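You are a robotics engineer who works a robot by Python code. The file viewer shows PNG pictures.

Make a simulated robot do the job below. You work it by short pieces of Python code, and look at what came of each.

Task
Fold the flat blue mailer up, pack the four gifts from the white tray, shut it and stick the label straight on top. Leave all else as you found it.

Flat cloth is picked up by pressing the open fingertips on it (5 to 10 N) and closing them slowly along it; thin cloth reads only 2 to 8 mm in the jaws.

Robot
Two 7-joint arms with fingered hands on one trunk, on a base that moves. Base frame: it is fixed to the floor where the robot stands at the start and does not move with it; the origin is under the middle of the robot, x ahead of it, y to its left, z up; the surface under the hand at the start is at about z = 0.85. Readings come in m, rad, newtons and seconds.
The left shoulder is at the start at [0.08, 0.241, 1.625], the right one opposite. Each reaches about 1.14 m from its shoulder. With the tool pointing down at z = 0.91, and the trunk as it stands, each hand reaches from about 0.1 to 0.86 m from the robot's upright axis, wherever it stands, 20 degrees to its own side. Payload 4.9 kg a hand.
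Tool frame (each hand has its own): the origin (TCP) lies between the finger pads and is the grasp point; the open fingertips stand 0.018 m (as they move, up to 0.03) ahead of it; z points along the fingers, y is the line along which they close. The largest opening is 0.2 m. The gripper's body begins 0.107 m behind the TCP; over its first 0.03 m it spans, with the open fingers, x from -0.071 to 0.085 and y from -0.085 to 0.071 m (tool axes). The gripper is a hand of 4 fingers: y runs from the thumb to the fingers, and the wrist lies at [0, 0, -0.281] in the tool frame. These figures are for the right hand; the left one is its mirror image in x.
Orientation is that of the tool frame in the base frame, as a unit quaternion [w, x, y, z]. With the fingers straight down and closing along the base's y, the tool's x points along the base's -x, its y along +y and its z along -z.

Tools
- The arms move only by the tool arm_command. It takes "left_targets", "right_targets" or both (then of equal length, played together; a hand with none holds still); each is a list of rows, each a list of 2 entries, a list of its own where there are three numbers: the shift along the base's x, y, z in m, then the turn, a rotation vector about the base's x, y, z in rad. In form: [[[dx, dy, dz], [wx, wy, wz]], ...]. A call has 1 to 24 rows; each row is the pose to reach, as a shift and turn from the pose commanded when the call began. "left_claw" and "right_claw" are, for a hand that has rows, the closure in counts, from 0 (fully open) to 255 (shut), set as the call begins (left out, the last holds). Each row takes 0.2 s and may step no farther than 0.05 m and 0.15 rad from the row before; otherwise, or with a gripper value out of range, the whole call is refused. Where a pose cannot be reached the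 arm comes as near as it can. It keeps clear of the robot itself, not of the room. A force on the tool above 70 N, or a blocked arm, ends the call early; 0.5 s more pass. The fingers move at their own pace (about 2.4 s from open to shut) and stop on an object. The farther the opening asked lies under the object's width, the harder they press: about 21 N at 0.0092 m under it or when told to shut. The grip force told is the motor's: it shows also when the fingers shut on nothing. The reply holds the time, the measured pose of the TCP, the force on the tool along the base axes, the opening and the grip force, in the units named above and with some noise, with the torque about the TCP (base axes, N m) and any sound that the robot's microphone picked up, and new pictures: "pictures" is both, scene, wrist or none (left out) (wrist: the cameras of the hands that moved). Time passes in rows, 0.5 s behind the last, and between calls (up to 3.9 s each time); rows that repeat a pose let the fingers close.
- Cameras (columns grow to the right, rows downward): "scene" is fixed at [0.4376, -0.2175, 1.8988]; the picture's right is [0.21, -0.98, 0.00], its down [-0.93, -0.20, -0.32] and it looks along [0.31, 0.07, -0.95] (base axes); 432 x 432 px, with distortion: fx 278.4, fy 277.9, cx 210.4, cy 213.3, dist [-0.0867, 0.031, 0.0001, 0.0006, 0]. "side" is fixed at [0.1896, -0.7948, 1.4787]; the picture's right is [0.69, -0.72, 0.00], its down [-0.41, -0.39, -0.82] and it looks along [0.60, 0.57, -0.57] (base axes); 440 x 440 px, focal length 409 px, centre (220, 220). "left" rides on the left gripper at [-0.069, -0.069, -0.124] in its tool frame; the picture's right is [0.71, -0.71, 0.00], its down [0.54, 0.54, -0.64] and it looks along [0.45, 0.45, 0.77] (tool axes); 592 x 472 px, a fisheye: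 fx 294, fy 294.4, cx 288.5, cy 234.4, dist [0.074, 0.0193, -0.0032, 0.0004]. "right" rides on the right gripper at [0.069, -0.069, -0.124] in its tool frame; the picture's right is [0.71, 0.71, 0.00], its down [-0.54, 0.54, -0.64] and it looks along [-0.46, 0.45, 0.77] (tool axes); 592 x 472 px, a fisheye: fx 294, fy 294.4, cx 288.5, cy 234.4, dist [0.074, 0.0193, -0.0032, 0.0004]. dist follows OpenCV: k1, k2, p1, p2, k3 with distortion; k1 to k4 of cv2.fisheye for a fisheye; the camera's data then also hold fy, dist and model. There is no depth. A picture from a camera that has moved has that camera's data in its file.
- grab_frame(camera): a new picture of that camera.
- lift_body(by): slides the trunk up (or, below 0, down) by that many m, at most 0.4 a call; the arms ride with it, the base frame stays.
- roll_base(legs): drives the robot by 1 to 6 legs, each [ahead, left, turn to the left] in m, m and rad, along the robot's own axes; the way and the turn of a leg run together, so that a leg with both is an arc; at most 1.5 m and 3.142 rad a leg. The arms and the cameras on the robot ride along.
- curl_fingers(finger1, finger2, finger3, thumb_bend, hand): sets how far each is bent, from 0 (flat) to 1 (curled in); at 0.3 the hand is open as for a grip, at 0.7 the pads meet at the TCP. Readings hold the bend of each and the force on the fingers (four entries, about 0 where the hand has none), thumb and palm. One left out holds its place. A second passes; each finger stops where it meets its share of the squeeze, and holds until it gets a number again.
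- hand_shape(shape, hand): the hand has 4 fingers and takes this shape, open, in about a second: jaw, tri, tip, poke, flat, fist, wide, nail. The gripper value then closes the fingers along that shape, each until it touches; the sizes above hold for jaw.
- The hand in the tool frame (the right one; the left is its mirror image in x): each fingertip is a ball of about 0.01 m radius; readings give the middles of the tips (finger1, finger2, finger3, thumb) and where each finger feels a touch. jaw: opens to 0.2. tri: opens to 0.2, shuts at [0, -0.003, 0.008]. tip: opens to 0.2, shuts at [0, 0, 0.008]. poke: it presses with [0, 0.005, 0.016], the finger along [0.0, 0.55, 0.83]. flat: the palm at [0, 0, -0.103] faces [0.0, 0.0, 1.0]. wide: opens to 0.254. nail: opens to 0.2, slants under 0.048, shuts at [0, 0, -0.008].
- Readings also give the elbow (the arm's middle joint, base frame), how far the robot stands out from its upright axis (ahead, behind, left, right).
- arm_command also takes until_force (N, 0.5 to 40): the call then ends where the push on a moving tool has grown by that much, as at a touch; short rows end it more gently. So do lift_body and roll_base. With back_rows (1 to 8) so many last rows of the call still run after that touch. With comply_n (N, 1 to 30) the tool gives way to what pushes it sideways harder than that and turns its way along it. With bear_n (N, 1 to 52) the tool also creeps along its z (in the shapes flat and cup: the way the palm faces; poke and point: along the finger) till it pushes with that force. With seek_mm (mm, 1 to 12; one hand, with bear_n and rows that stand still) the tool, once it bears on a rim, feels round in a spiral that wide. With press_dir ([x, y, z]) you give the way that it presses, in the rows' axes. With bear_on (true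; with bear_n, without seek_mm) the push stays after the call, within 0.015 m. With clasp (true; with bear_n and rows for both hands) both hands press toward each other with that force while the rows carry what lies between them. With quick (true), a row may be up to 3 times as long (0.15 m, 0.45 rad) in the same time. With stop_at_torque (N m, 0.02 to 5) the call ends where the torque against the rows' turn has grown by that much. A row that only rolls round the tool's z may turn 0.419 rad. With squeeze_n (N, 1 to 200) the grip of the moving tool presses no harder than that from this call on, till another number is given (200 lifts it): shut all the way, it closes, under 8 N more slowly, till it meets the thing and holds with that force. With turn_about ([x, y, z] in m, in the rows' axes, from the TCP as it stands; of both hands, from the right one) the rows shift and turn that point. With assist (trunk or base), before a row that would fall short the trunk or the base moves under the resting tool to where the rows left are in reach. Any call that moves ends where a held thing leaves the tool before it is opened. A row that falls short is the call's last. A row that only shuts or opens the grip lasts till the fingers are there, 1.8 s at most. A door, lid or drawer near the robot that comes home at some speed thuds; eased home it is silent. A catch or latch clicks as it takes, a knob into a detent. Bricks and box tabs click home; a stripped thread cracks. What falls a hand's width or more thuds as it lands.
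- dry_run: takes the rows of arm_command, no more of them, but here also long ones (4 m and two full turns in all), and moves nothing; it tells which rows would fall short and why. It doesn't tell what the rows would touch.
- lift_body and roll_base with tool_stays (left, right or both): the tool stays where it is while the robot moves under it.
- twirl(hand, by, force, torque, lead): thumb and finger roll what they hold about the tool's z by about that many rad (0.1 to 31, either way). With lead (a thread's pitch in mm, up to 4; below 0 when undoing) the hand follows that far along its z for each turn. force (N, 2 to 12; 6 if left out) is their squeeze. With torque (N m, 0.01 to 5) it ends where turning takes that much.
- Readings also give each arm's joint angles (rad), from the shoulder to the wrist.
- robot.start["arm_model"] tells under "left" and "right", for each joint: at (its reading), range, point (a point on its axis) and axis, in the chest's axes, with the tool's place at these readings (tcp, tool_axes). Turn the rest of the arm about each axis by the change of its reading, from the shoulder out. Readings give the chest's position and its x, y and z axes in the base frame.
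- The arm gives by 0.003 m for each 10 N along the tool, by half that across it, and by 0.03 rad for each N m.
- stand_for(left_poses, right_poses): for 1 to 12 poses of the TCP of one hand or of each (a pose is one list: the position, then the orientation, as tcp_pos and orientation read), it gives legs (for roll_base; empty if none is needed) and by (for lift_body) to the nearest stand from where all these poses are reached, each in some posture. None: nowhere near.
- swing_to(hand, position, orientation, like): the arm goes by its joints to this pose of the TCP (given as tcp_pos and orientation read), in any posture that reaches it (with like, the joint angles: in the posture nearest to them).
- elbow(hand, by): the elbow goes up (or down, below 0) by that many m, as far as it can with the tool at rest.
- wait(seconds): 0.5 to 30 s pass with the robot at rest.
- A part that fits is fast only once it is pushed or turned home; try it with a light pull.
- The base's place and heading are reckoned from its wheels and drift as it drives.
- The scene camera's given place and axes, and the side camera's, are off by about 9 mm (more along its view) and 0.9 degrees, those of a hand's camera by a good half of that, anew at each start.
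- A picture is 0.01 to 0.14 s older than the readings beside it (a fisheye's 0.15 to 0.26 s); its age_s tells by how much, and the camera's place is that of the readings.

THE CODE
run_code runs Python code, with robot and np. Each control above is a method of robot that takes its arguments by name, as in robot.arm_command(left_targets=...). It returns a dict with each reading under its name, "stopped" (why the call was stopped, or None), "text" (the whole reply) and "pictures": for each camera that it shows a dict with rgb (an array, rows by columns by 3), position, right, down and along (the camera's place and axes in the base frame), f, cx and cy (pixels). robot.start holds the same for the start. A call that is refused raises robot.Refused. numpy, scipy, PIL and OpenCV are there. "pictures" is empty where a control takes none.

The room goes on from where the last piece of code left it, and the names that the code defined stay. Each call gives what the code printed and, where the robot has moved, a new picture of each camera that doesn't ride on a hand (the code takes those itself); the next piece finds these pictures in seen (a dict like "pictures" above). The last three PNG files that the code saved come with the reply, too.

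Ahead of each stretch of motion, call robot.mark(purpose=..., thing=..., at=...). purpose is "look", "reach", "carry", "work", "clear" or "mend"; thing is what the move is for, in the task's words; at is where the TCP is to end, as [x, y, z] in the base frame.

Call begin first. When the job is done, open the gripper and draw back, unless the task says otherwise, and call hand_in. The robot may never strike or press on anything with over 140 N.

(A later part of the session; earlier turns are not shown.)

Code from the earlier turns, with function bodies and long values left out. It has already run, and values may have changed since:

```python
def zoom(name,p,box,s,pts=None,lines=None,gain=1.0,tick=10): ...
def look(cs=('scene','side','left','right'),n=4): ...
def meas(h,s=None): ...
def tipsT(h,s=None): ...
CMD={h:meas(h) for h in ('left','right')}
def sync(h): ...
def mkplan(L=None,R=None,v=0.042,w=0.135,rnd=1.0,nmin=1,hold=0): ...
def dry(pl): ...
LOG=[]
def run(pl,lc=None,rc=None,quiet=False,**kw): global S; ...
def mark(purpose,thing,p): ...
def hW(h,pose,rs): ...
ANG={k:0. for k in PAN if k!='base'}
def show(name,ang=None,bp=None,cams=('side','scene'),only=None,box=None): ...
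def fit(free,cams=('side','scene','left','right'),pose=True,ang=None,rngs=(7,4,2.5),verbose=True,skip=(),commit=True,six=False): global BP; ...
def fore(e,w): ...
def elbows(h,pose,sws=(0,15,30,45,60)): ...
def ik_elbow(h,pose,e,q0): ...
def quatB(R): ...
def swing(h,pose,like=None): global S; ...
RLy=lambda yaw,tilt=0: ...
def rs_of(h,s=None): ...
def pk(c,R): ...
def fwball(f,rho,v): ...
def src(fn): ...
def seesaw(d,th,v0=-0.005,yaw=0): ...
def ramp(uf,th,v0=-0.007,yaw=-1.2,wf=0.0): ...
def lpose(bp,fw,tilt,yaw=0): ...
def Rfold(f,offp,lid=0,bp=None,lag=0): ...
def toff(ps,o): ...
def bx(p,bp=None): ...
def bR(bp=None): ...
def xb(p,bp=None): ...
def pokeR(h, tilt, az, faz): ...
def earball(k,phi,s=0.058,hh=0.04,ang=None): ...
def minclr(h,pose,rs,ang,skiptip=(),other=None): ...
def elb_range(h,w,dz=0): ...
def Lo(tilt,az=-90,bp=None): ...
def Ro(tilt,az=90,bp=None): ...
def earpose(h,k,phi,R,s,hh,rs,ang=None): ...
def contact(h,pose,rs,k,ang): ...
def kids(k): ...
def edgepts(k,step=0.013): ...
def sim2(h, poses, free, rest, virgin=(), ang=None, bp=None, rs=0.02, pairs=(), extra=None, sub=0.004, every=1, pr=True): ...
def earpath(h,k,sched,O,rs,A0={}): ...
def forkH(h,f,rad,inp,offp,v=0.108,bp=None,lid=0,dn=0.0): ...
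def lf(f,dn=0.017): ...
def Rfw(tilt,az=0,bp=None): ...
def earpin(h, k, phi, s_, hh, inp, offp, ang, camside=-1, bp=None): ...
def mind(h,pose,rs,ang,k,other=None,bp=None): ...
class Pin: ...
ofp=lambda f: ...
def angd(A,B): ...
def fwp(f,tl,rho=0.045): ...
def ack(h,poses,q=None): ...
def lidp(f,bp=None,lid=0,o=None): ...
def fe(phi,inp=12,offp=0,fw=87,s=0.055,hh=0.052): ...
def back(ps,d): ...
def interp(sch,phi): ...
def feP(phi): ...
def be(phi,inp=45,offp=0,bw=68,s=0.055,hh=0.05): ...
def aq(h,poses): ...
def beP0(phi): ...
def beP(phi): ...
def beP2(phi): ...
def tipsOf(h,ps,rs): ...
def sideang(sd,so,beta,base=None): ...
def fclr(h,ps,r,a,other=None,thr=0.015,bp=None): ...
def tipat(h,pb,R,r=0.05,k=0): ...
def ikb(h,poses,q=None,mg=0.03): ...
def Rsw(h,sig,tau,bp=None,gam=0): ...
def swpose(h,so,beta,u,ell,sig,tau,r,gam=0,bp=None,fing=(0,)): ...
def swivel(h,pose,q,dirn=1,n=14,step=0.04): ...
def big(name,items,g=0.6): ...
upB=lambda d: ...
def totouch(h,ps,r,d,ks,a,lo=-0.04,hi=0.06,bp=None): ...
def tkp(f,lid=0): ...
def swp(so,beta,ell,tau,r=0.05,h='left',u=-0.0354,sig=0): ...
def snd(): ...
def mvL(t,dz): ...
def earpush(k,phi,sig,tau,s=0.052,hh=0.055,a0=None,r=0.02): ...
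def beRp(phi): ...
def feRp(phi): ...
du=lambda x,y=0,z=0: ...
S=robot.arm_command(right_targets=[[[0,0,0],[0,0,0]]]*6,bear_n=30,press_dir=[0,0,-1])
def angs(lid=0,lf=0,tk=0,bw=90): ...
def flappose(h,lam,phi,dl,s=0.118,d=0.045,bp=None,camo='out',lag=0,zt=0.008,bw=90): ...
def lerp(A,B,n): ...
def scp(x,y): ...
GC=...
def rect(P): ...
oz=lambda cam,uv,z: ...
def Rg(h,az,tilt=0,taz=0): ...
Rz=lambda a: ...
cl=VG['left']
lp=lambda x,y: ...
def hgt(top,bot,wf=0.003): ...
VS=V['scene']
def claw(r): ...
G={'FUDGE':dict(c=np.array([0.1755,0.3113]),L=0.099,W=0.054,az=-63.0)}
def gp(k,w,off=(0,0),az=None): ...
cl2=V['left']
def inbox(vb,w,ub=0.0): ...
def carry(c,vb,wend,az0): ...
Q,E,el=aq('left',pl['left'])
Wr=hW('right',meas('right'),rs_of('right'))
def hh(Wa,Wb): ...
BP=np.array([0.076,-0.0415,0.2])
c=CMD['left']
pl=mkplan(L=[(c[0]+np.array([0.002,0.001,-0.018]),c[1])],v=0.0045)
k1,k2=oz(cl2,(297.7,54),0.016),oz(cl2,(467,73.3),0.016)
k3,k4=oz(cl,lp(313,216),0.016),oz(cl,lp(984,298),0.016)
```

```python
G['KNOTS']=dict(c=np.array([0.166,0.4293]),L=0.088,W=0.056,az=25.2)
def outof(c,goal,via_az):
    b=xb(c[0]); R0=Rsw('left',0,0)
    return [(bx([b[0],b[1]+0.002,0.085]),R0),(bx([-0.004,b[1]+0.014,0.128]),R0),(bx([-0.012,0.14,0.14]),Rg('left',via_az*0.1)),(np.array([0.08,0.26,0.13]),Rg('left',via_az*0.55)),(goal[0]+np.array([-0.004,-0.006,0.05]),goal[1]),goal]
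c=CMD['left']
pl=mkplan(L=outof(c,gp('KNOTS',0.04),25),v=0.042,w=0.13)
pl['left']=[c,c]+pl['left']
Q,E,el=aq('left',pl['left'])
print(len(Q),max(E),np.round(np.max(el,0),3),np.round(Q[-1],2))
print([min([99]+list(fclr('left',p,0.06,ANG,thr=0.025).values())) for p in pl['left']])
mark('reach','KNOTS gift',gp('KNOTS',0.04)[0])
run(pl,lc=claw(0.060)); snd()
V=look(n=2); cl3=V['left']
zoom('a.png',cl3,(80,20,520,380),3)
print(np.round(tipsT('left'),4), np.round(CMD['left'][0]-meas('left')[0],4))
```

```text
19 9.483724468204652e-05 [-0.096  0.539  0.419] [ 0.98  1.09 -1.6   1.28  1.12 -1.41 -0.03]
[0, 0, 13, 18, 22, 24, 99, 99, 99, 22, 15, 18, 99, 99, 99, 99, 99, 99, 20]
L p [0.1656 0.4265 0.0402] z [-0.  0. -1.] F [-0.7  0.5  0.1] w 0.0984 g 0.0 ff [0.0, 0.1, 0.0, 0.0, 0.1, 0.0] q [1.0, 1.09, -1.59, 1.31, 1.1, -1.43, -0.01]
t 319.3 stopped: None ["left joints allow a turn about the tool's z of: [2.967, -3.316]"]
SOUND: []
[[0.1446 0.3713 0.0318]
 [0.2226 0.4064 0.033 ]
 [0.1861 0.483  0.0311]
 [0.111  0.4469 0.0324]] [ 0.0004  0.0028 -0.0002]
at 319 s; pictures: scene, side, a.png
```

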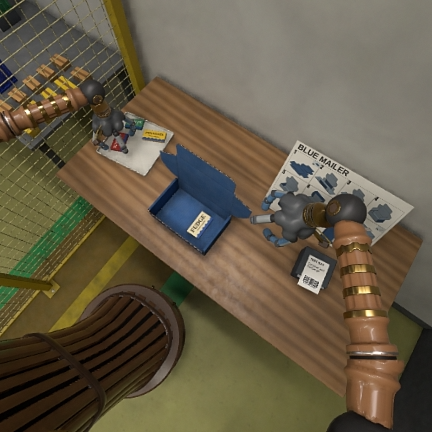

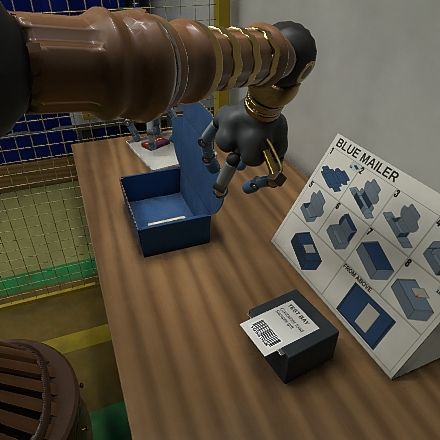

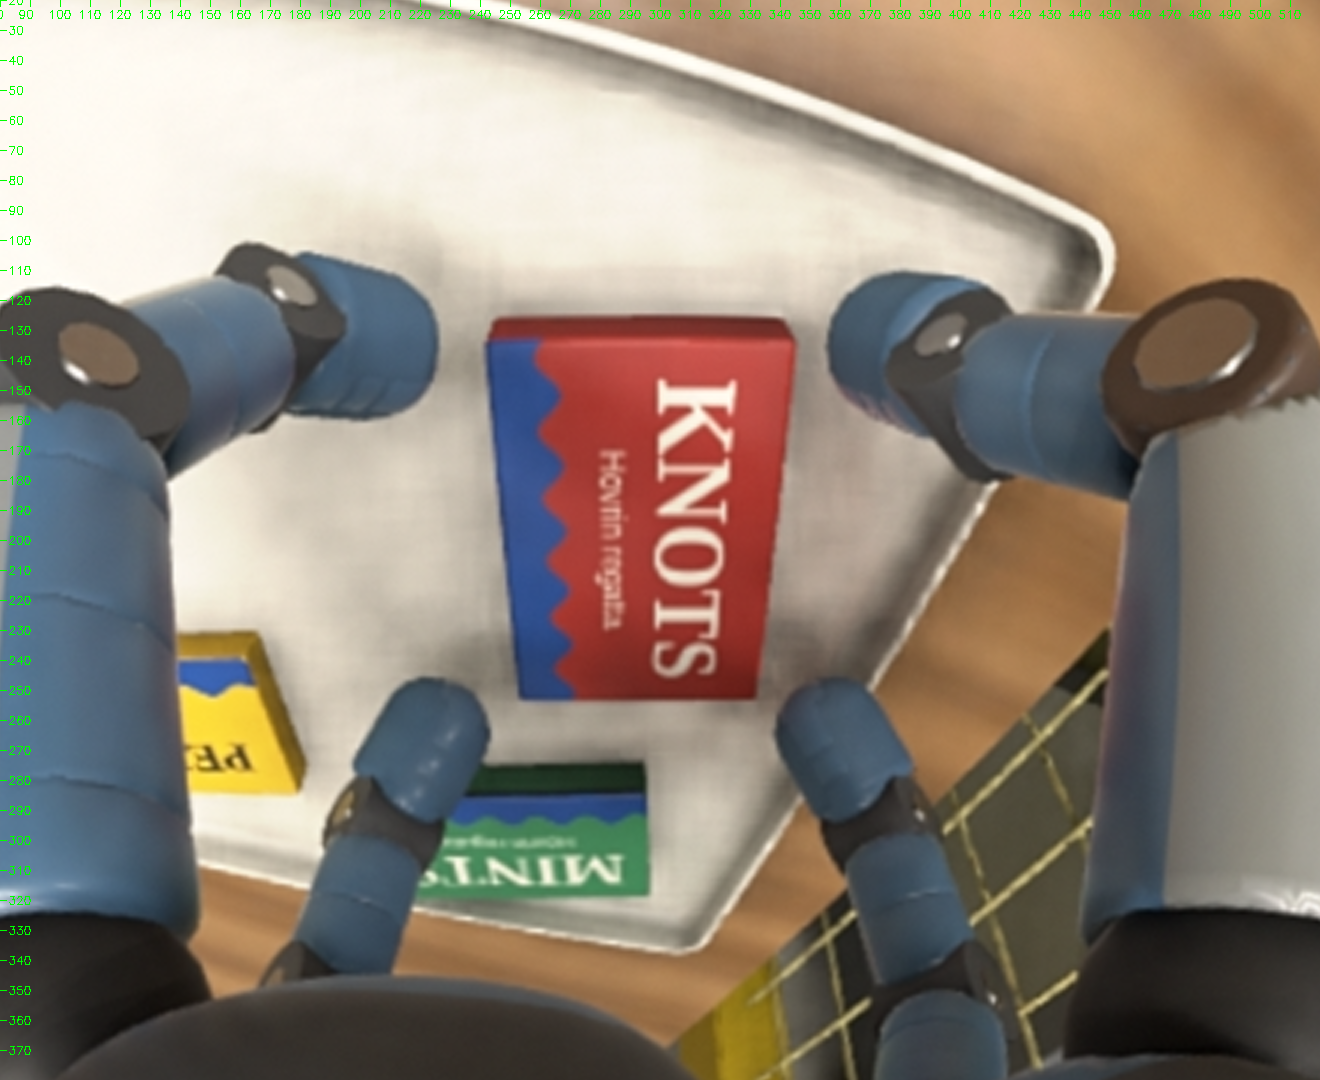

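```python
rk=rect([oz(cl3,(x-0.5,y-0.5),0.016) for x,y in [(242.3,133.5),(345,132.7),(332,253),(253.3,253.3)]]); print(rk)
mm=[oz(cl3,(x-0.5,y-0.5),0.016)[:2] for x,y in [(295.3,284.7),(296.7,318.3),(241,285),(222,319.5)]]; print('mints',np.round(mm,4).tolist())
yy=[oz(cl3,(x-0.5,y-0.5),0.016)[:2] for x,y in [(163,239.5),(180,284.5),(140,240),(145,284.5)]]; print('yellow',np.round(yy,4).tolist())
print('rim',np.round([oz(cl3,p,0.017)[:2] for p in [(147,308),(183,315),(222,323),(308,337),(345,290),(380,238),(405,190)]],4).tolist())
sync('left')
G['KNOTS'].update(c=np.array(rk[0]),az=25.2)
if np.linalg.norm(rk[0]-np.array([0.166,0.4293]))<0.005:
    pl=mkplan(L=[gp('KNOTS',0.032),gp('KNOTS',0.018)],v=0.0045,rnd=0.3)
    mark('reach','KNOTS gift',gp('KNOTS',0.023)[0])
    run(pl,until_force=2.5)
    print(np.round(tipsT('left'),4))
    if meas('left')[0][2]<0.0265:
        c=CMD['left']; p=(c[0]+np.array([0,0,-0.001]),c[1])
        run({'left':[p]*4},lc=255,squeeze_n=9)
        print(np.round(tipsT('left'),4))
V=look(n=2)
zoom('a.png',V['left'],(100,40,500,380),2.5)
```

```text
(array([0.1689, 0.4266]), np.float64(0.0878), np.float64(0.0556), np.float64(25.1), np.float64(25.4))
mints [[0.2385, 0.4617], [0.28, 0.4833], [0.2574, 0.423], [0.3124, 0.4225]]
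yellow [[0.2364, 0.3561], [0.2801, 0.377], [0.2448, 0.3393], [0.2955, 0.3482]]
rim [[0.3297, 0.3538], [0.3226, 0.3879], [0.3172, 0.4245], [0.3041, 0.508], [0.2273, 0.5014], [0.17, 0.494], [0.1311, 0.4856]]
L p [0.1713 0.428  0.0255] z [ 0. -0. -1.] F [-0.   1.1 -0.6] w 0.0985 g 0.0 ff [0.0, 0.0, 0.5, 0.1, 0.1, 0.0] q [0.98, 1.08, -1.6, 1.27, 1.1, -1.4, -0.03]
t 321.0 stopped: stopped in row 6 (left hand): the force on the tool changed by as much as was asked; the commanded pose now lies on the row's line, as far along as the tool got ["left joints allow a turn about the tool's z of: [2.967, -3.316]", "stopped in row 6 (left hand): the force on the tool changed by as much as was asked; the commanded pose now lies on the row's line, as far along as the tool got"]
[[0.1506 0.3728 0.0174]
 [0.227  0.4082 0.0178]
 [0.1897 0.4842 0.0176]
 [0.1166 0.4481 0.0173]]
L p [0.1689 0.4274 0.0254] z [ 0. -0. -1.] F [0.7 1.6 0.1] w 0.0792 g 9.2 ff [7.2, 7.3, 5.9, 0.0, 8.7, 0.0] q [0.98, 1.08, -1.6, 1.27, 1.1, -1.4, -0.03]
t 323.0 stopped: None ["left joints allow a turn about the tool's z of: [2.967, -3.316]"]
[[0.1551 0.3831 0.0185]
 [0.2132 0.4092 0.0188]
 [0.1828 0.4708 0.0181]
 [0.1234 0.4437 0.0171]]
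at 323 s; pictures: scene, side, a.png
```

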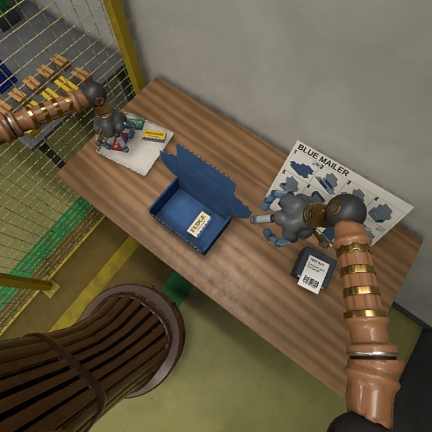

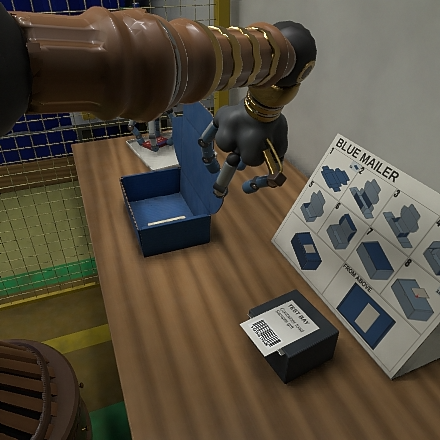

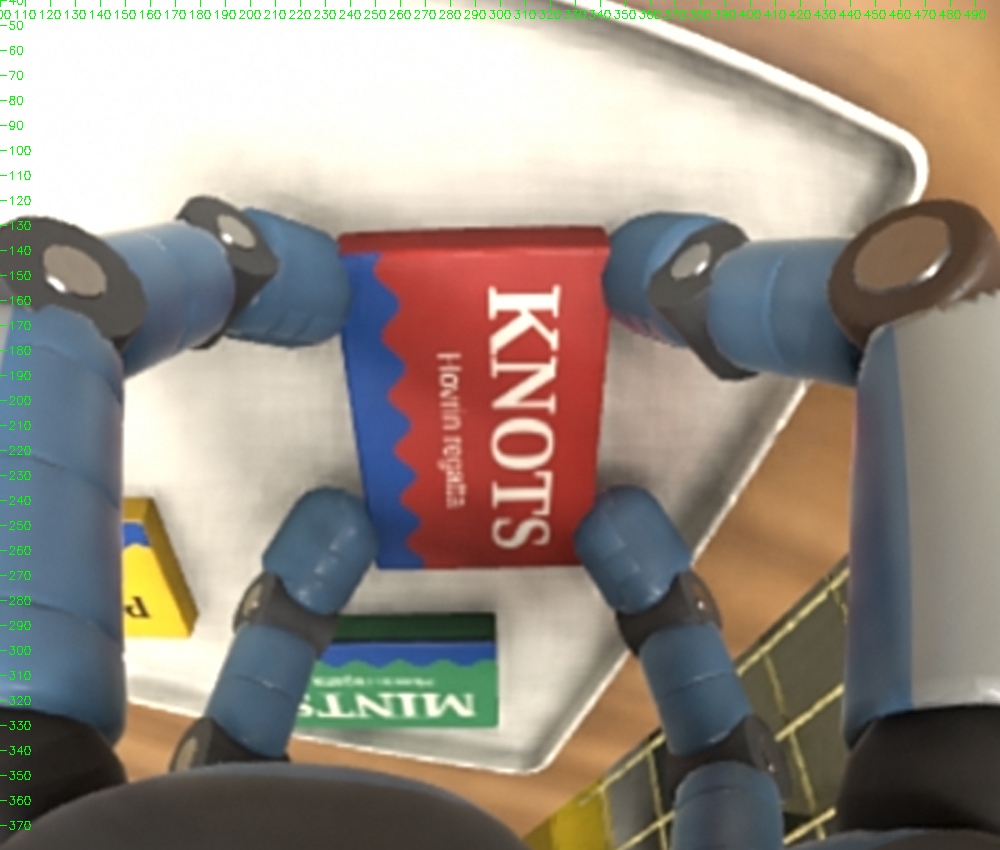

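```python
print(S['left_touch']); print(S['left_fingertips'])
for s_ in LOG[-8:]:
    if 'left_touch' in s_ and s_['left_grip_width']<0.085: print(round(s_['t'],1),s_['left_touch'],s_['left_fingertips'],np.round(s_['left_force'],1))
```

```text
[[-0.0425, -0.0026, 0.0068], [0.0028, 0.0419, 0.0074], [0.0436, 0.0016, 0.0066], [-0.0052, -0.0424, 0.008]]
[[-0.0464, 0.002, 0.007], [-0.0022, 0.0478, 0.0068], [0.0455, -0.0016, 0.0072], [-0.0001, -0.0484, 0.0081]]
307.5 [[-0.0451, -0.0053, 0.0085], [0.0045, 0.0453, 0.0093], [0.0445, 0.0053, 0.009], [-0.0055, -0.0443, 0.0079]] [[-0.0492, 0.0007, 0.0087], [-0.0021, 0.0504, 0.0079], [0.0492, -0.001, 0.0084], [0.0, -0.049, 0.0083]] [ 0.4 -0.4  1.7]
312.0 [[-0.0446, -0.0039, 0.0067], [0.0033, 0.043, 0.0074], [0.0418, 0.0044, 0.0066], [-0.0046, -0.0433, 0.007]] [[-0.0492, 0.0009, 0.0068], [-0.002, 0.0476, 0.0073], [0.0468, -0.0014, 0.0072], [-0.0009, -0.0471, 0.0074]] [-0.7  0.1  0. ]
313.5 [[-0.0437, -0.0042, 0.0073], [0.0043, 0.0435, 0.0067], [0.0418, 0.0037, 0.0066], [-0.0052, -0.043, 0.0066]] [[-0.0492, 0.0009, 0.0068], [-0.002, 0.0476, 0.0073], [0.0468, -0.0014, 0.0072], [-0.0009, -0.0471, 0.0074]] [ 0.   0.7 -0.4]
323.0 [[-0.0425, -0.0026, 0.0068], [0.0028, 0.0419, 0.0074], [0.0436, 0.0016, 0.0066], [-0.0052, -0.0424, 0.008]] [[-0.0464, 0.002, 0.007], [-0.0022, 0.0478, 0.0068], [0.0455, -0.0016, 0.0072], [-0.0001, -0.0484, 0.0081]] [1.3 1.2 0.1]
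at 323 s; pictures: none, as the robot has not moved
```

```python
def carry2(c,vb,wend,az0):
    return [(c[0]+np.array([0,0,0.04]),c[1]),(np.array([0.085,0.27,0.118]),Rg('left',az0*0.45)),(bx([-0.012,0.15,0.138]),Rg('left',az0*0.05)),(bx([-0.004,vb+0.006,0.132]),Rsw('left',0,0)),inbox(vb,0.09),inbox(vb,wend)]
pl=mkplan(L=carry2(CMD['left'],0.041,0.033,25),v=0.038,w=0.13,rnd=0.7)
Q,E,el=aq('left',pl['left'])
print(len(Q),max(E),np.round(np.max(el,0),3),np.round(Q[-1],2))
for p in pl['left'][-8:]: print(np.round(xb(p[0]),3),min([99]+list(fclr('left',p,0.049,ANG,thr=0.025).values())))
mark('carry','KNOTS gift',inbox(0.043,0.023)[0])
run(pl); snd()
print(np.round(xb(meas('left')[0]),4))
V=look(n=2)
zoom('a.png',V['left'],(0,0,592,420),2)
```

```text
16 1.0861955220105368e-05 [-0.12   0.536  0.41 ] [ 0.48  1.   -1.66  1.58  1.   -1.5   0.34]
[-0.004  0.206  0.131] 22
[-0.009  0.17   0.135] 99
[-0.01   0.133  0.137] 99
[-0.008  0.096  0.135] 99
[-0.005  0.061  0.13 ] 99
[-0.002  0.044  0.107] 21
[-0.     0.041  0.07 ] 16
[-0.     0.041  0.033] 10
L p [0.0775 0.0009 0.0308] z [ 0.  0. -1.] F [-0.8 -0.  -0.6] w 0.0796 g 9.7 ff [8.2, 9.0, 7.7, 0.0, 9.5, 0.0] q [0.5, 0.99, -1.66, 1.6, 0.98, -1.52, 0.35]
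t 327.3 stopped: None ["left joints allow a turn about the tool's z of: [3.491, -3.142]"]
SOUND: []
[0.0017 0.0423 0.0308]
at 327 s; pictures: scene, side, a.png
```

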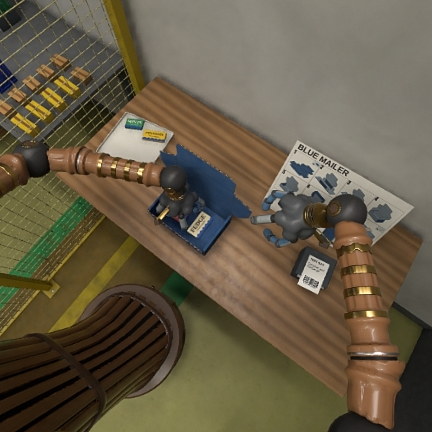

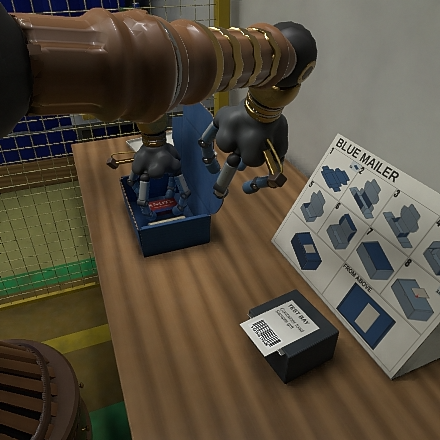

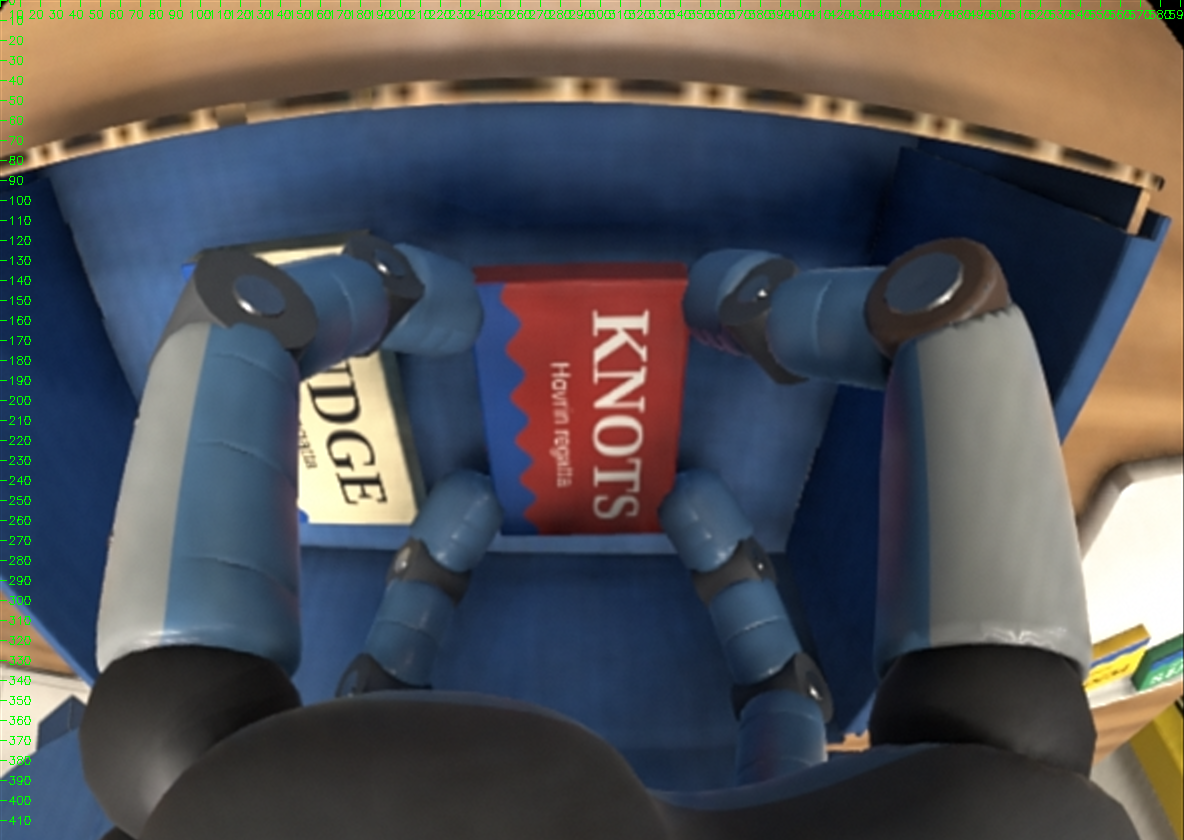

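```python
c=CMD['left']
pl=mkplan(L=[(c[0]+np.array([-0.001,0.001,-0.012]),c[1])],v=0.004)
mark('carry','KNOTS gift',inbox(0.043,0.023)[0])
run(pl,until_force=2.5)
print(np.round(xb(meas('left')[0]),4),np.round(tipsT('left')[:,2],4))
G['PENNANTS']=dict(c=np.array([0.279,0.3245]),L=0.098,W=0.049,az=-63.0)
def nrm(k): a=np.radians(G[k]['az']); return np.array([-np.sin(a),np.cos(a)])
def lng(k): a=np.radians(G[k]['az']); return np.array([np.cos(a),np.sin(a)])
rY=0.056; hy=rY/np.sqrt(2)
offY=nrm('PENNANTS')*(0.0245+0.0-hy)
goal=gp('PENNANTS',0.047,offY)
c=CMD['left']; b=xb(c[0]); R0=Rsw('left',0,0)
way=[(bx([b[0],b[1]-0.003,0.085]),R0),(bx([-0.006,b[1]+0.002,0.13]),R0),(bx([-0.014,0.15,0.142]),Rg('left',-6)),(np.array([0.085,0.245,0.135]),Rg('left',-28)),(np.array([0.21,0.305,0.10]),Rg('left',-55)),goal]
pl=mkplan(L=way,v=0.042,w=0.13,rnd=0.8)
pl['left']=[c,c]+pl['left']
Q,E,el=aq('left',pl['left'])
print(len(Q),max(E),np.round(np.max(el,0),3),np.round(Q[-1],2))
print([min([99]+list(fclr('left',p,rY,ANG,thr=0.03).values())) for p in pl['left']])
print(dry(pl))
```

```text
L p [0.0749 0.0014 0.0233] z [ 0. -0. -1.] F [ 0.4 -1.   0.4] w 0.0796 g 9.0 ff [8.4, 9.4, 7.9, 0.0, 9.8, 0.1] q [0.5, 0.99, -1.67, 1.6, 0.98, -1.5, 0.36]
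t 328.8 stopped: stopped in row 4 (left hand): the force on the tool changed by as much as was asked; the commanded pose now lies on the row's line, as far along as the tool got ["left joints allow a turn about the tool's z of: [3.491, -3.142]", "stopped in row 4 (left hand): the force on the tool changed by as much as was asked; the commanded pose now lies on the row's line, as far along as the tool got"]
[-0.001   0.0429  0.0233] [0.0162 0.0166 0.0163 0.0151]
16 0.00019590912966457516 [-0.117  0.528  0.463] [ 0.61  1.21 -1.66  0.95  1.32 -1.3  -1.51]
[0, 0, 15, 20, 25, 27, 26, 99, 99, 99, 99, 99, 99, 99, 99, 27]
16 rows: every row is in reach
left fingertips at the last pose, as now bent (base frame): [[1.037, 0.218, 0.89], [1.04, 0.155, 0.89], [1.108, 0.158, 0.89], [1.106, 0.224, 0.889]]
None
at 329 s; pictures: scene, side
```

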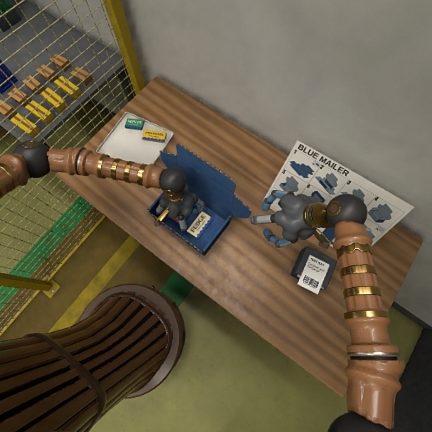

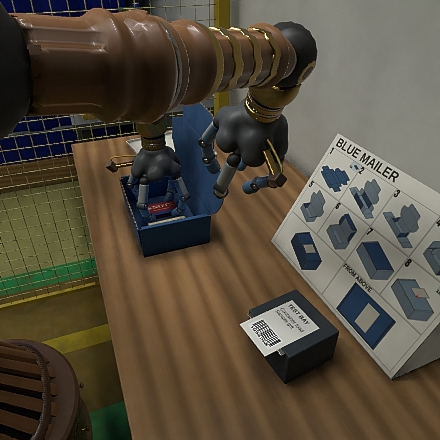

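```python
rY=0.058; hy=rY/np.sqrt(2)
offY=nrm('PENNANTS')*(0.0245-0.002-hy)
way[0]=(bx([b[0],b[1]-0.001,0.085]),R0); way[-1]=gp('PENNANTS',0.047,offY)
pl=mkplan(L=way,v=0.042,w=0.13,rnd=0.8)
pl['left']=[c,c]+pl['left']
mark('reach','PENNANTS gift',way[-1][0])
run(pl,lc=claw(rY)); snd()
V=look(n=2); cl4=V['left']
zoom('a.png',cl4,(150,0,520,340),3.5)
print(np.round(tipsT('left'),4), np.round(CMD['left'][0]-meas('left')[0],4))
```

```text
L p [0.2613 0.3167 0.0492] z [-0.    0.01 -1.  ] F [0.1 0.2 0.6] w 0.0966 g 0.1 ff [0.1, 0.0, 0.0, 0.0, 0.1, 0.1] q [0.65, 1.21, -1.66, 1.02, 1.29, -1.31, -1.47]
t 333.9 stopped: None ["left joints allow a turn about the tool's z of: [1.396, -4.712]"]
SOUND: []
[[0.2072 0.3351 0.0414]
 [0.243  0.2619 0.0406]
 [0.3153 0.3002 0.0414]
 [0.2783 0.3721 0.0413]] [ 0.0012 -0.0006 -0.0022]
at 334 s; pictures: scene, side, a.png
```

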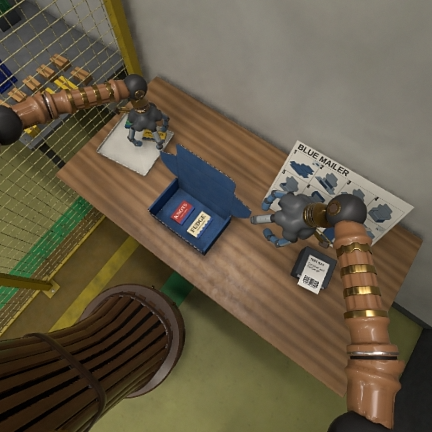

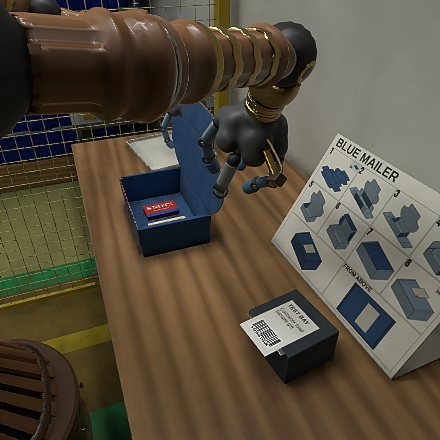

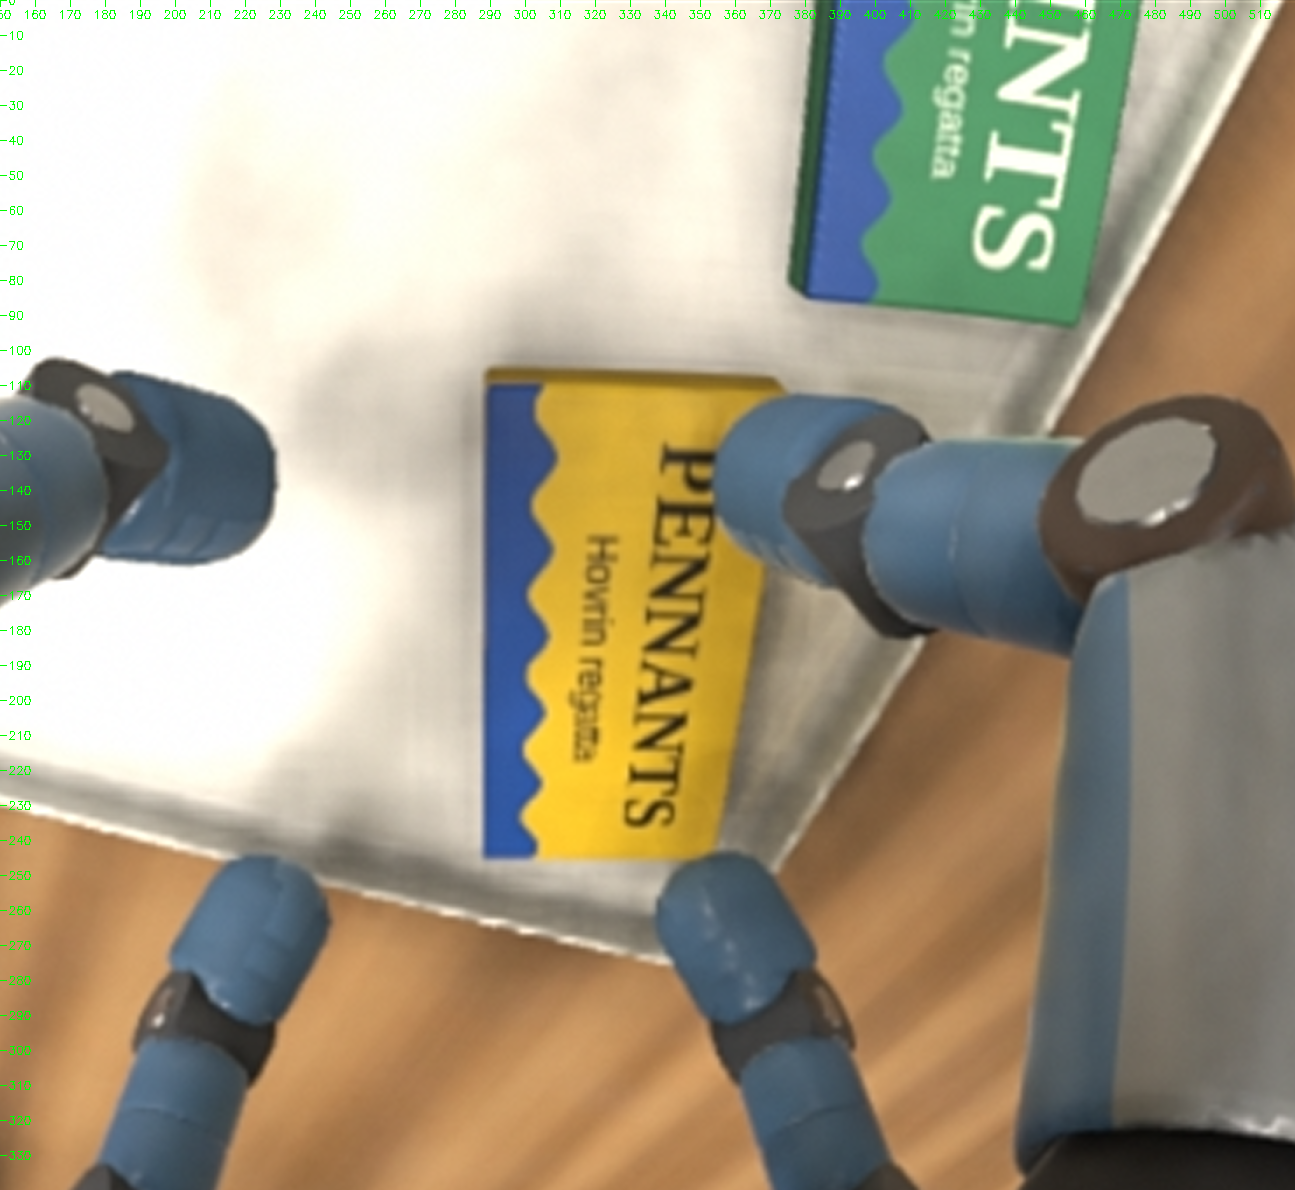

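```python
f4=lambda pts,z=0.016:np.round([oz(cl4,(x-0.5,y-0.5),z)[:2] for x,y in pts],4)
Y=f4([(288.7,109.7),(376,112.3),(354.5,245.5),(288.2,245.2)]); print('yellow',Y.tolist(),rect(Y))
M=f4([(380.5,85.5),(458,93.5),(388.5,0.5),(475.5,0.5)]); print('mints',M.tolist())
print('rim far',f4([(516,0.5),(480,67),(449,122),(413,184),(373,250)],0.018).tolist())
print('rim right',f4([(150,230),(212,245),(245,252),(340,276)],0.018).tolist())
```

```text
yellow [[0.2364, 0.3574], [0.2797, 0.3795], [0.3244, 0.2918], [0.2804, 0.2698]] (array([0.2802, 0.3246]), np.float64(0.0982), np.float64(0.0489), np.float64(-63.2), np.float64(-63.2))
mints [[0.2733, 0.3932], [0.3149, 0.4147], [0.2529, 0.4316], [0.2912, 0.4595]]
rim far [[0.3096, 0.4747], [0.3151, 0.4338], [0.3203, 0.3985], [0.3277, 0.3543], [0.3384, 0.2958]]
rim right [[0.1827, 0.2381], [0.2296, 0.246], [0.2541, 0.2508], [0.3316, 0.2607]]
at 334 s; pictures: none, as the robot has not moved
```

```python
sync('left')
G['PENNANTS'].update(c=np.array([0.2802,0.3246]),az=-63.2)
offY=nrm('PENNANTS')*(0.0215-hy)
pl=mkplan(L=[gp('PENNANTS',0.041,offY),gp('PENNANTS',0.029,offY)],v=0.0045,rnd=0.3)
mark('reach','PENNANTS gift',gp('PENNANTS',0.034,offY)[0])
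run(pl,until_force=2.2)
print(np.round(tipsT('left'),4))
m0=meas('left')
if 0.030<m0[0][2]<0.038:
    c=CMD['left']; dv=np.array([-0.024,-0.002,0])
    rows=[(c[0]+np.array([0,0,-0.001]),c[1])]+[(c[0]+np.array([0,0,-0.001])+dv*t,c[1]) for t in (0.2,0.45,0.7,0.9,1)]
    mark('work','PENNANTS gift',rows[-1][0])
    run({'left':rows},bear_n=3.5)
    print(np.round(tipsT('left'),4))
V=look(n=2); cl5=V['left']
zoom('a.png',cl5,(150,0,520,340),3.5)
```

```text
L p [0.2647 0.3159 0.0364] z [ 0. -0. -1.] F [-0.4 -0.6  2.1] w 0.0948 g 0.0 ff [0.0, 0.0, 1.2, 0.0, 0.6, 0.1] q [0.63, 1.19, -1.64, 0.98, 1.29, -1.3, -1.5]
t 335.3 stopped: stopped in row 5 (left hand): the force on the tool changed by as much as was asked; the commanded pose now lies on the row's line, as far along as the tool got ["left joints allow a turn about the tool's z of: [1.396, -4.712]", "stopped in row 5 (left hand): the force on the tool changed by as much as was asked; the commanded pose now lies on the row's line, as far along as the tool got"]
[[0.2106 0.334  0.0284]
 [0.2466 0.2609 0.0283]
 [0.319  0.2976 0.029 ]
 [0.2816 0.3712 0.028 ]]
L p [0.2397 0.3148 0.0365] z [ 0.01 -0.01 -1.  ] F [0.8 0.2 4.4] w 0.0967 g 0.0 ff [0.0, 0.0, 4.2, 0.0, 0.0, 0.1] q [0.7, 1.18, -1.66, 1.1, 1.26, -1.31, -1.44]
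t 336.9 stopped: None ["left joints allow a turn about the tool's z of: [1.571, -4.712]"]
[[0.1857 0.3331 0.0281]
 [0.2215 0.2599 0.0285]
 [0.2957 0.2968 0.0285]
 [0.2568 0.3701 0.028 ]]
at 337 s; pictures: scene, side, a.png
```

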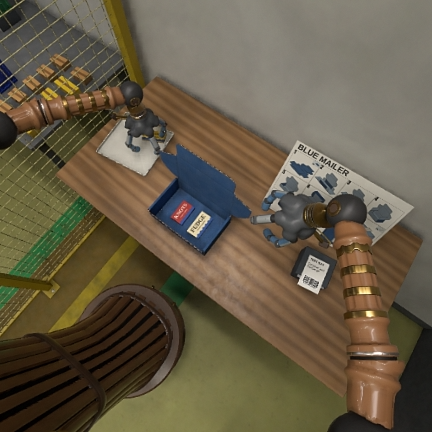

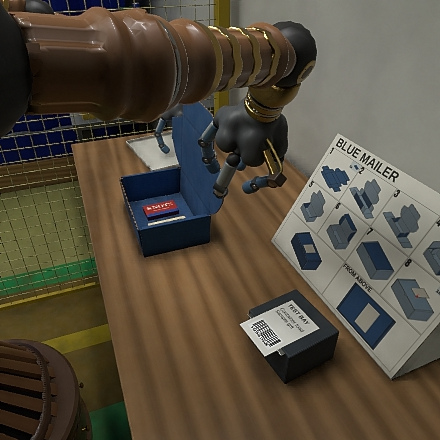

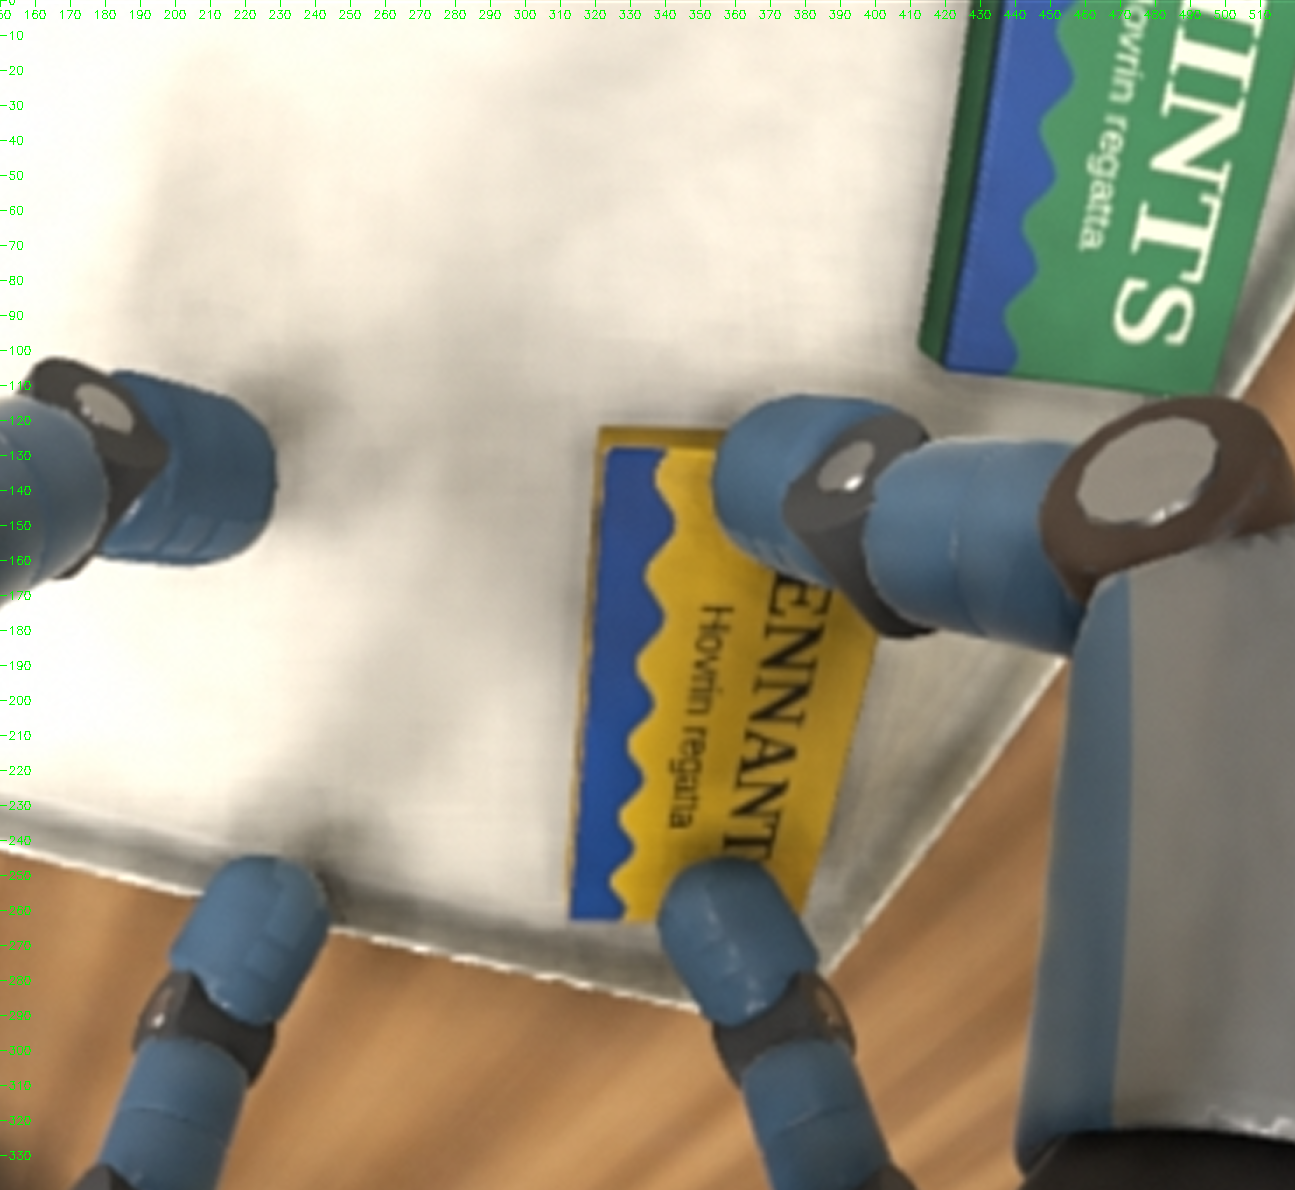

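```python
f5=lambda pts,z=0.018:np.round([oz(cl5,(x-0.5,y-0.5),z)[:2] for x,y in pts],4)
for z in (0.016,0.018):
    print(z,'yellow',f5([(323.3,128),(312.8,262.7),(379.5,262),(400.5,183)],z).tolist(),'mints',f5([(420,106),(497,113),(435.5,0.5)],z).tolist())
    print(z,'before',f4([(288.7,109.7),(288.2,245.2),(354.5,245.5)],z).tolist(),f4([(380.5,85.5),(458,93.5)],z).tolist())
print('rim far',f5([(519,89),(503,112),(453,188),(387,278)]).tolist())
print('rim right',f5([(150,242.5),(208,256),(246,265),(350,289)]).tolist())
print(S['left_touch'],S['left_fingertips'])
```

```text
0.016 yellow [[0.2326, 0.3586], [0.2765, 0.2708], [0.3202, 0.2932], [0.2901, 0.3521]] mints [[0.2702, 0.3943], [0.3121, 0.4174], [0.2456, 0.4395]]
0.016 before [[0.2364, 0.3574], [0.2804, 0.2698], [0.3244, 0.2918]] [[0.2733, 0.3932], [0.3149, 0.4147]]
0.018 yellow [[0.2321, 0.3591], [0.2753, 0.2726], [0.3185, 0.2946], [0.2888, 0.3528]] mints [[0.2692, 0.3943], [0.3105, 0.4171], [0.2449, 0.4389]]
0.018 before [[0.2361, 0.3579], [0.2796, 0.2714], [0.3231, 0.2931]] [[0.2726, 0.3933], [0.3137, 0.4144]]
rim far [[0.3122, 0.435], [0.3134, 0.4198], [0.3215, 0.3672], [0.3353, 0.2833]]
rim right [[0.1651, 0.2374], [0.2068, 0.2447], [0.2342, 0.2488], [0.3165, 0.26]]
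[None, None, [0.0576, -0.0017, 0.0201], None] [[-0.0571, -0.0007, 0.0079], [-0.0004, 0.0578, 0.0083], [0.0587, -0.0002, 0.0085], [-0.0009, -0.0579, 0.0082]]
at 337 s; pictures: none, as the robot has not moved
```

```python
sync('left'); CMD['left']=(CMD['left'][0]+np.array([0,0,-0.0012]),CMD['left'][1])
G['PENNANTS'].update(c=np.array([0.279,0.325]),az=-63.3)
def tilted(c2,az,along,wt,r,tau):
    R=Rg('left',az,tau,az); e=np.array([np.cos(np.radians(az)),np.sin(np.radians(az)),0])
    P=np.array([c2[0],c2[1],wt])+along*e          # middle between the two camera-side tips
    off=R@np.array([-r/2,-r/2,0.008])
    return (P-off,R)
tp=lambda w,r=0.056: tilted(G['PENNANTS']['c'],-63.3,-0.019,w,r,18)
print(np.round(tipsOf('left',tp(0.0166),[0.056]*4),4))
c=CMD['left']
way=[(c[0]+np.array([0.002,0,0.008]),c[1]),tp(0.036),tp(0.026)]
pl=mkplan(L=way,v=0.016,w=0.09,rnd=0.5)
for p in pl['left']: print(np.round(p[0],4),np.round(np.array(tipsOf('left',p,[0.056]*4))[:,2],4))
Q,E,el=aq('left',pl['left']+[tp(0.015)]); print(np.round(Q[-1],2),max(E))
mark('mend','PENNANTS gift',tp(0.0166)[0])
run(pl,lc=claw(0.056))
V=look(n=2); cl5=V['left']
zoom('a.png',cl5,(150,0,520,340),3.5)
print(np.round(tipsT('left'),4))
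```

```text
[[0.2351 0.3242 0.0166]
 [0.2689 0.2569 0.0411]
 [0.3397 0.2925 0.0411]
 [0.3058 0.3598 0.0166]]
[0.2469 0.3143 0.0446] [0.0348 0.0384 0.0385 0.0349]
[0.2588 0.3132 0.0481] [0.0351 0.0451 0.0452 0.0352]
[0.2707 0.312  0.0515] [0.0354 0.0518 0.0518 0.0355]
[0.2822 0.3109 0.0543] [0.0354 0.0578 0.0578 0.0354]
[0.2863 0.3105 0.0458] [0.026  0.0505 0.0505 0.026 ]
[ 0.7   1.11 -1.5   0.91  1.42 -1.15 -1.75] 2.157619473261531e-05
L p [0.2857 0.3111 0.0448] z [ 0.13 -0.27 -0.95] F [-0.2  0.4  0.3] w 0.0914 g 0.2 ff [0.1, 0.0, 0.1, 0.0, 0.0, 0.1] q [0.73, 1.11, -1.5, 0.98, 1.39, -1.18, -1.7]
t 338.8 stopped: None ["left joints allow a turn about the tool's z of: [1.222, -4.712]"]
[[0.2355 0.3248 0.0246]
 [0.2689 0.2586 0.0496]
 [0.3388 0.2915 0.0486]
 [0.3056 0.3601 0.0255]]
at 339 s; pictures: scene, side, a.png
```

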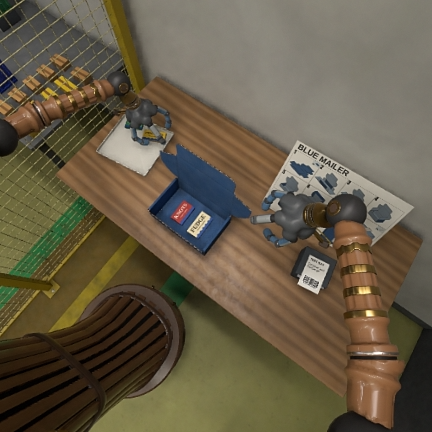

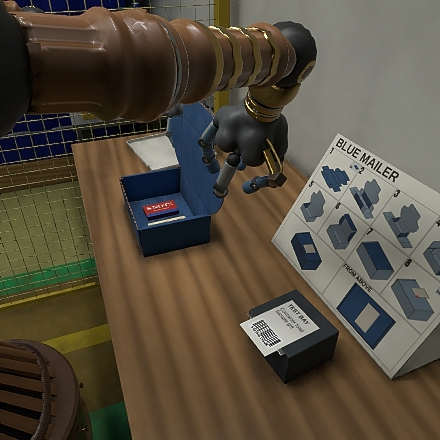

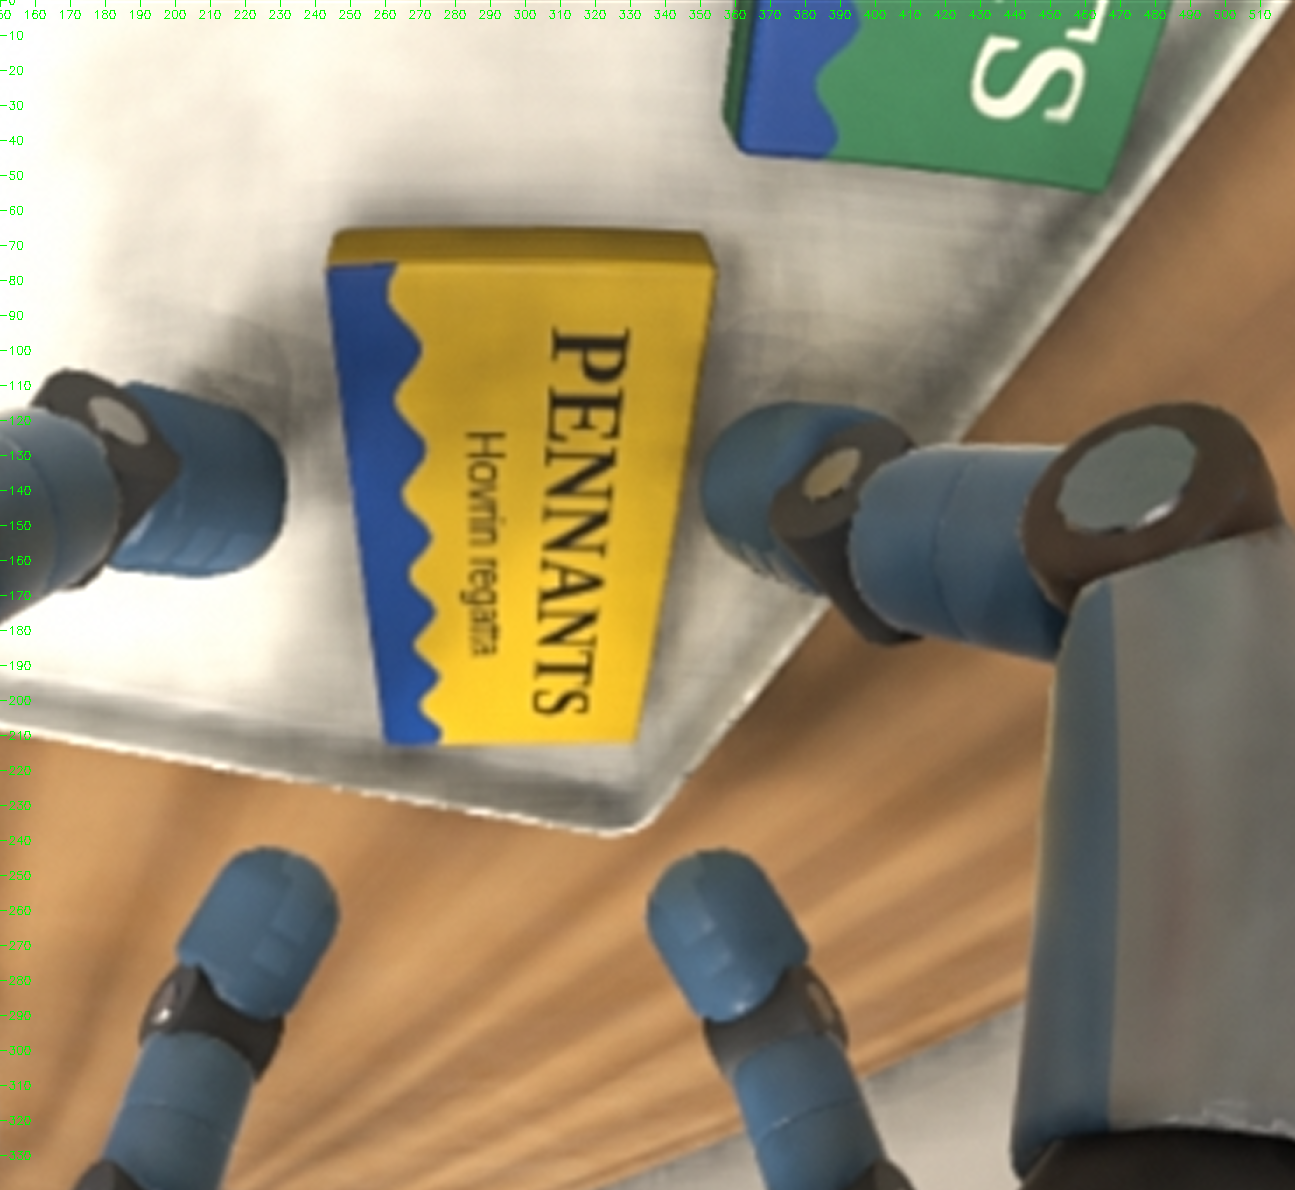

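```python
c=CMD['left']; n3=np.r_[nrm('PENNANTS'),0]
pl=mkplan(L=[(c[0]+0.002*n3+np.array([0,0,-0.003]),c[1]),(c[0]+0.002*n3+np.array([0,0,-0.013]),c[1])],v=0.003,rnd=0.2)
mark('reach','PENNANTS gift',c[0]+np.array([0,0,-0.009]))
run(pl,until_force=3.5)
print(np.round(tipsT('left'),4),S['left_touch'] if 'left_touch' in S else None,S['left_bend'])
```

```text
L p [0.2869 0.3117 0.0369] z [ 0.13 -0.26 -0.96] F [-0.2 -0.6  1.2] w 0.091 g 0.0 ff [0.1, 0.0, 0.1, 0.0, 0.9, 0.1] q [0.71, 1.1, -1.49, 0.95, 1.39, -1.17, -1.72]
t 340.5 stopped: stopped in row 5 (left hand): the force on the tool changed by as much as was asked; the commanded pose now lies on the row's line, as far along as the tool got ["left joints allow a turn about the tool's z of: [1.222, -4.712]", "stopped in row 5 (left hand): the force on the tool changed by as much as was asked; the commanded pose now lies on the row's line, as far along as the tool got"]
[[0.2367 0.3253 0.0167]
 [0.2703 0.2592 0.0416]
 [0.3401 0.2921 0.0407]
 [0.3066 0.3602 0.0178]] [None, None, None, [-0.0056, -0.0591, 0.0186]] [0.52, 0.52, 0.52, 0.52]
at 340 s; pictures: scene, side
```

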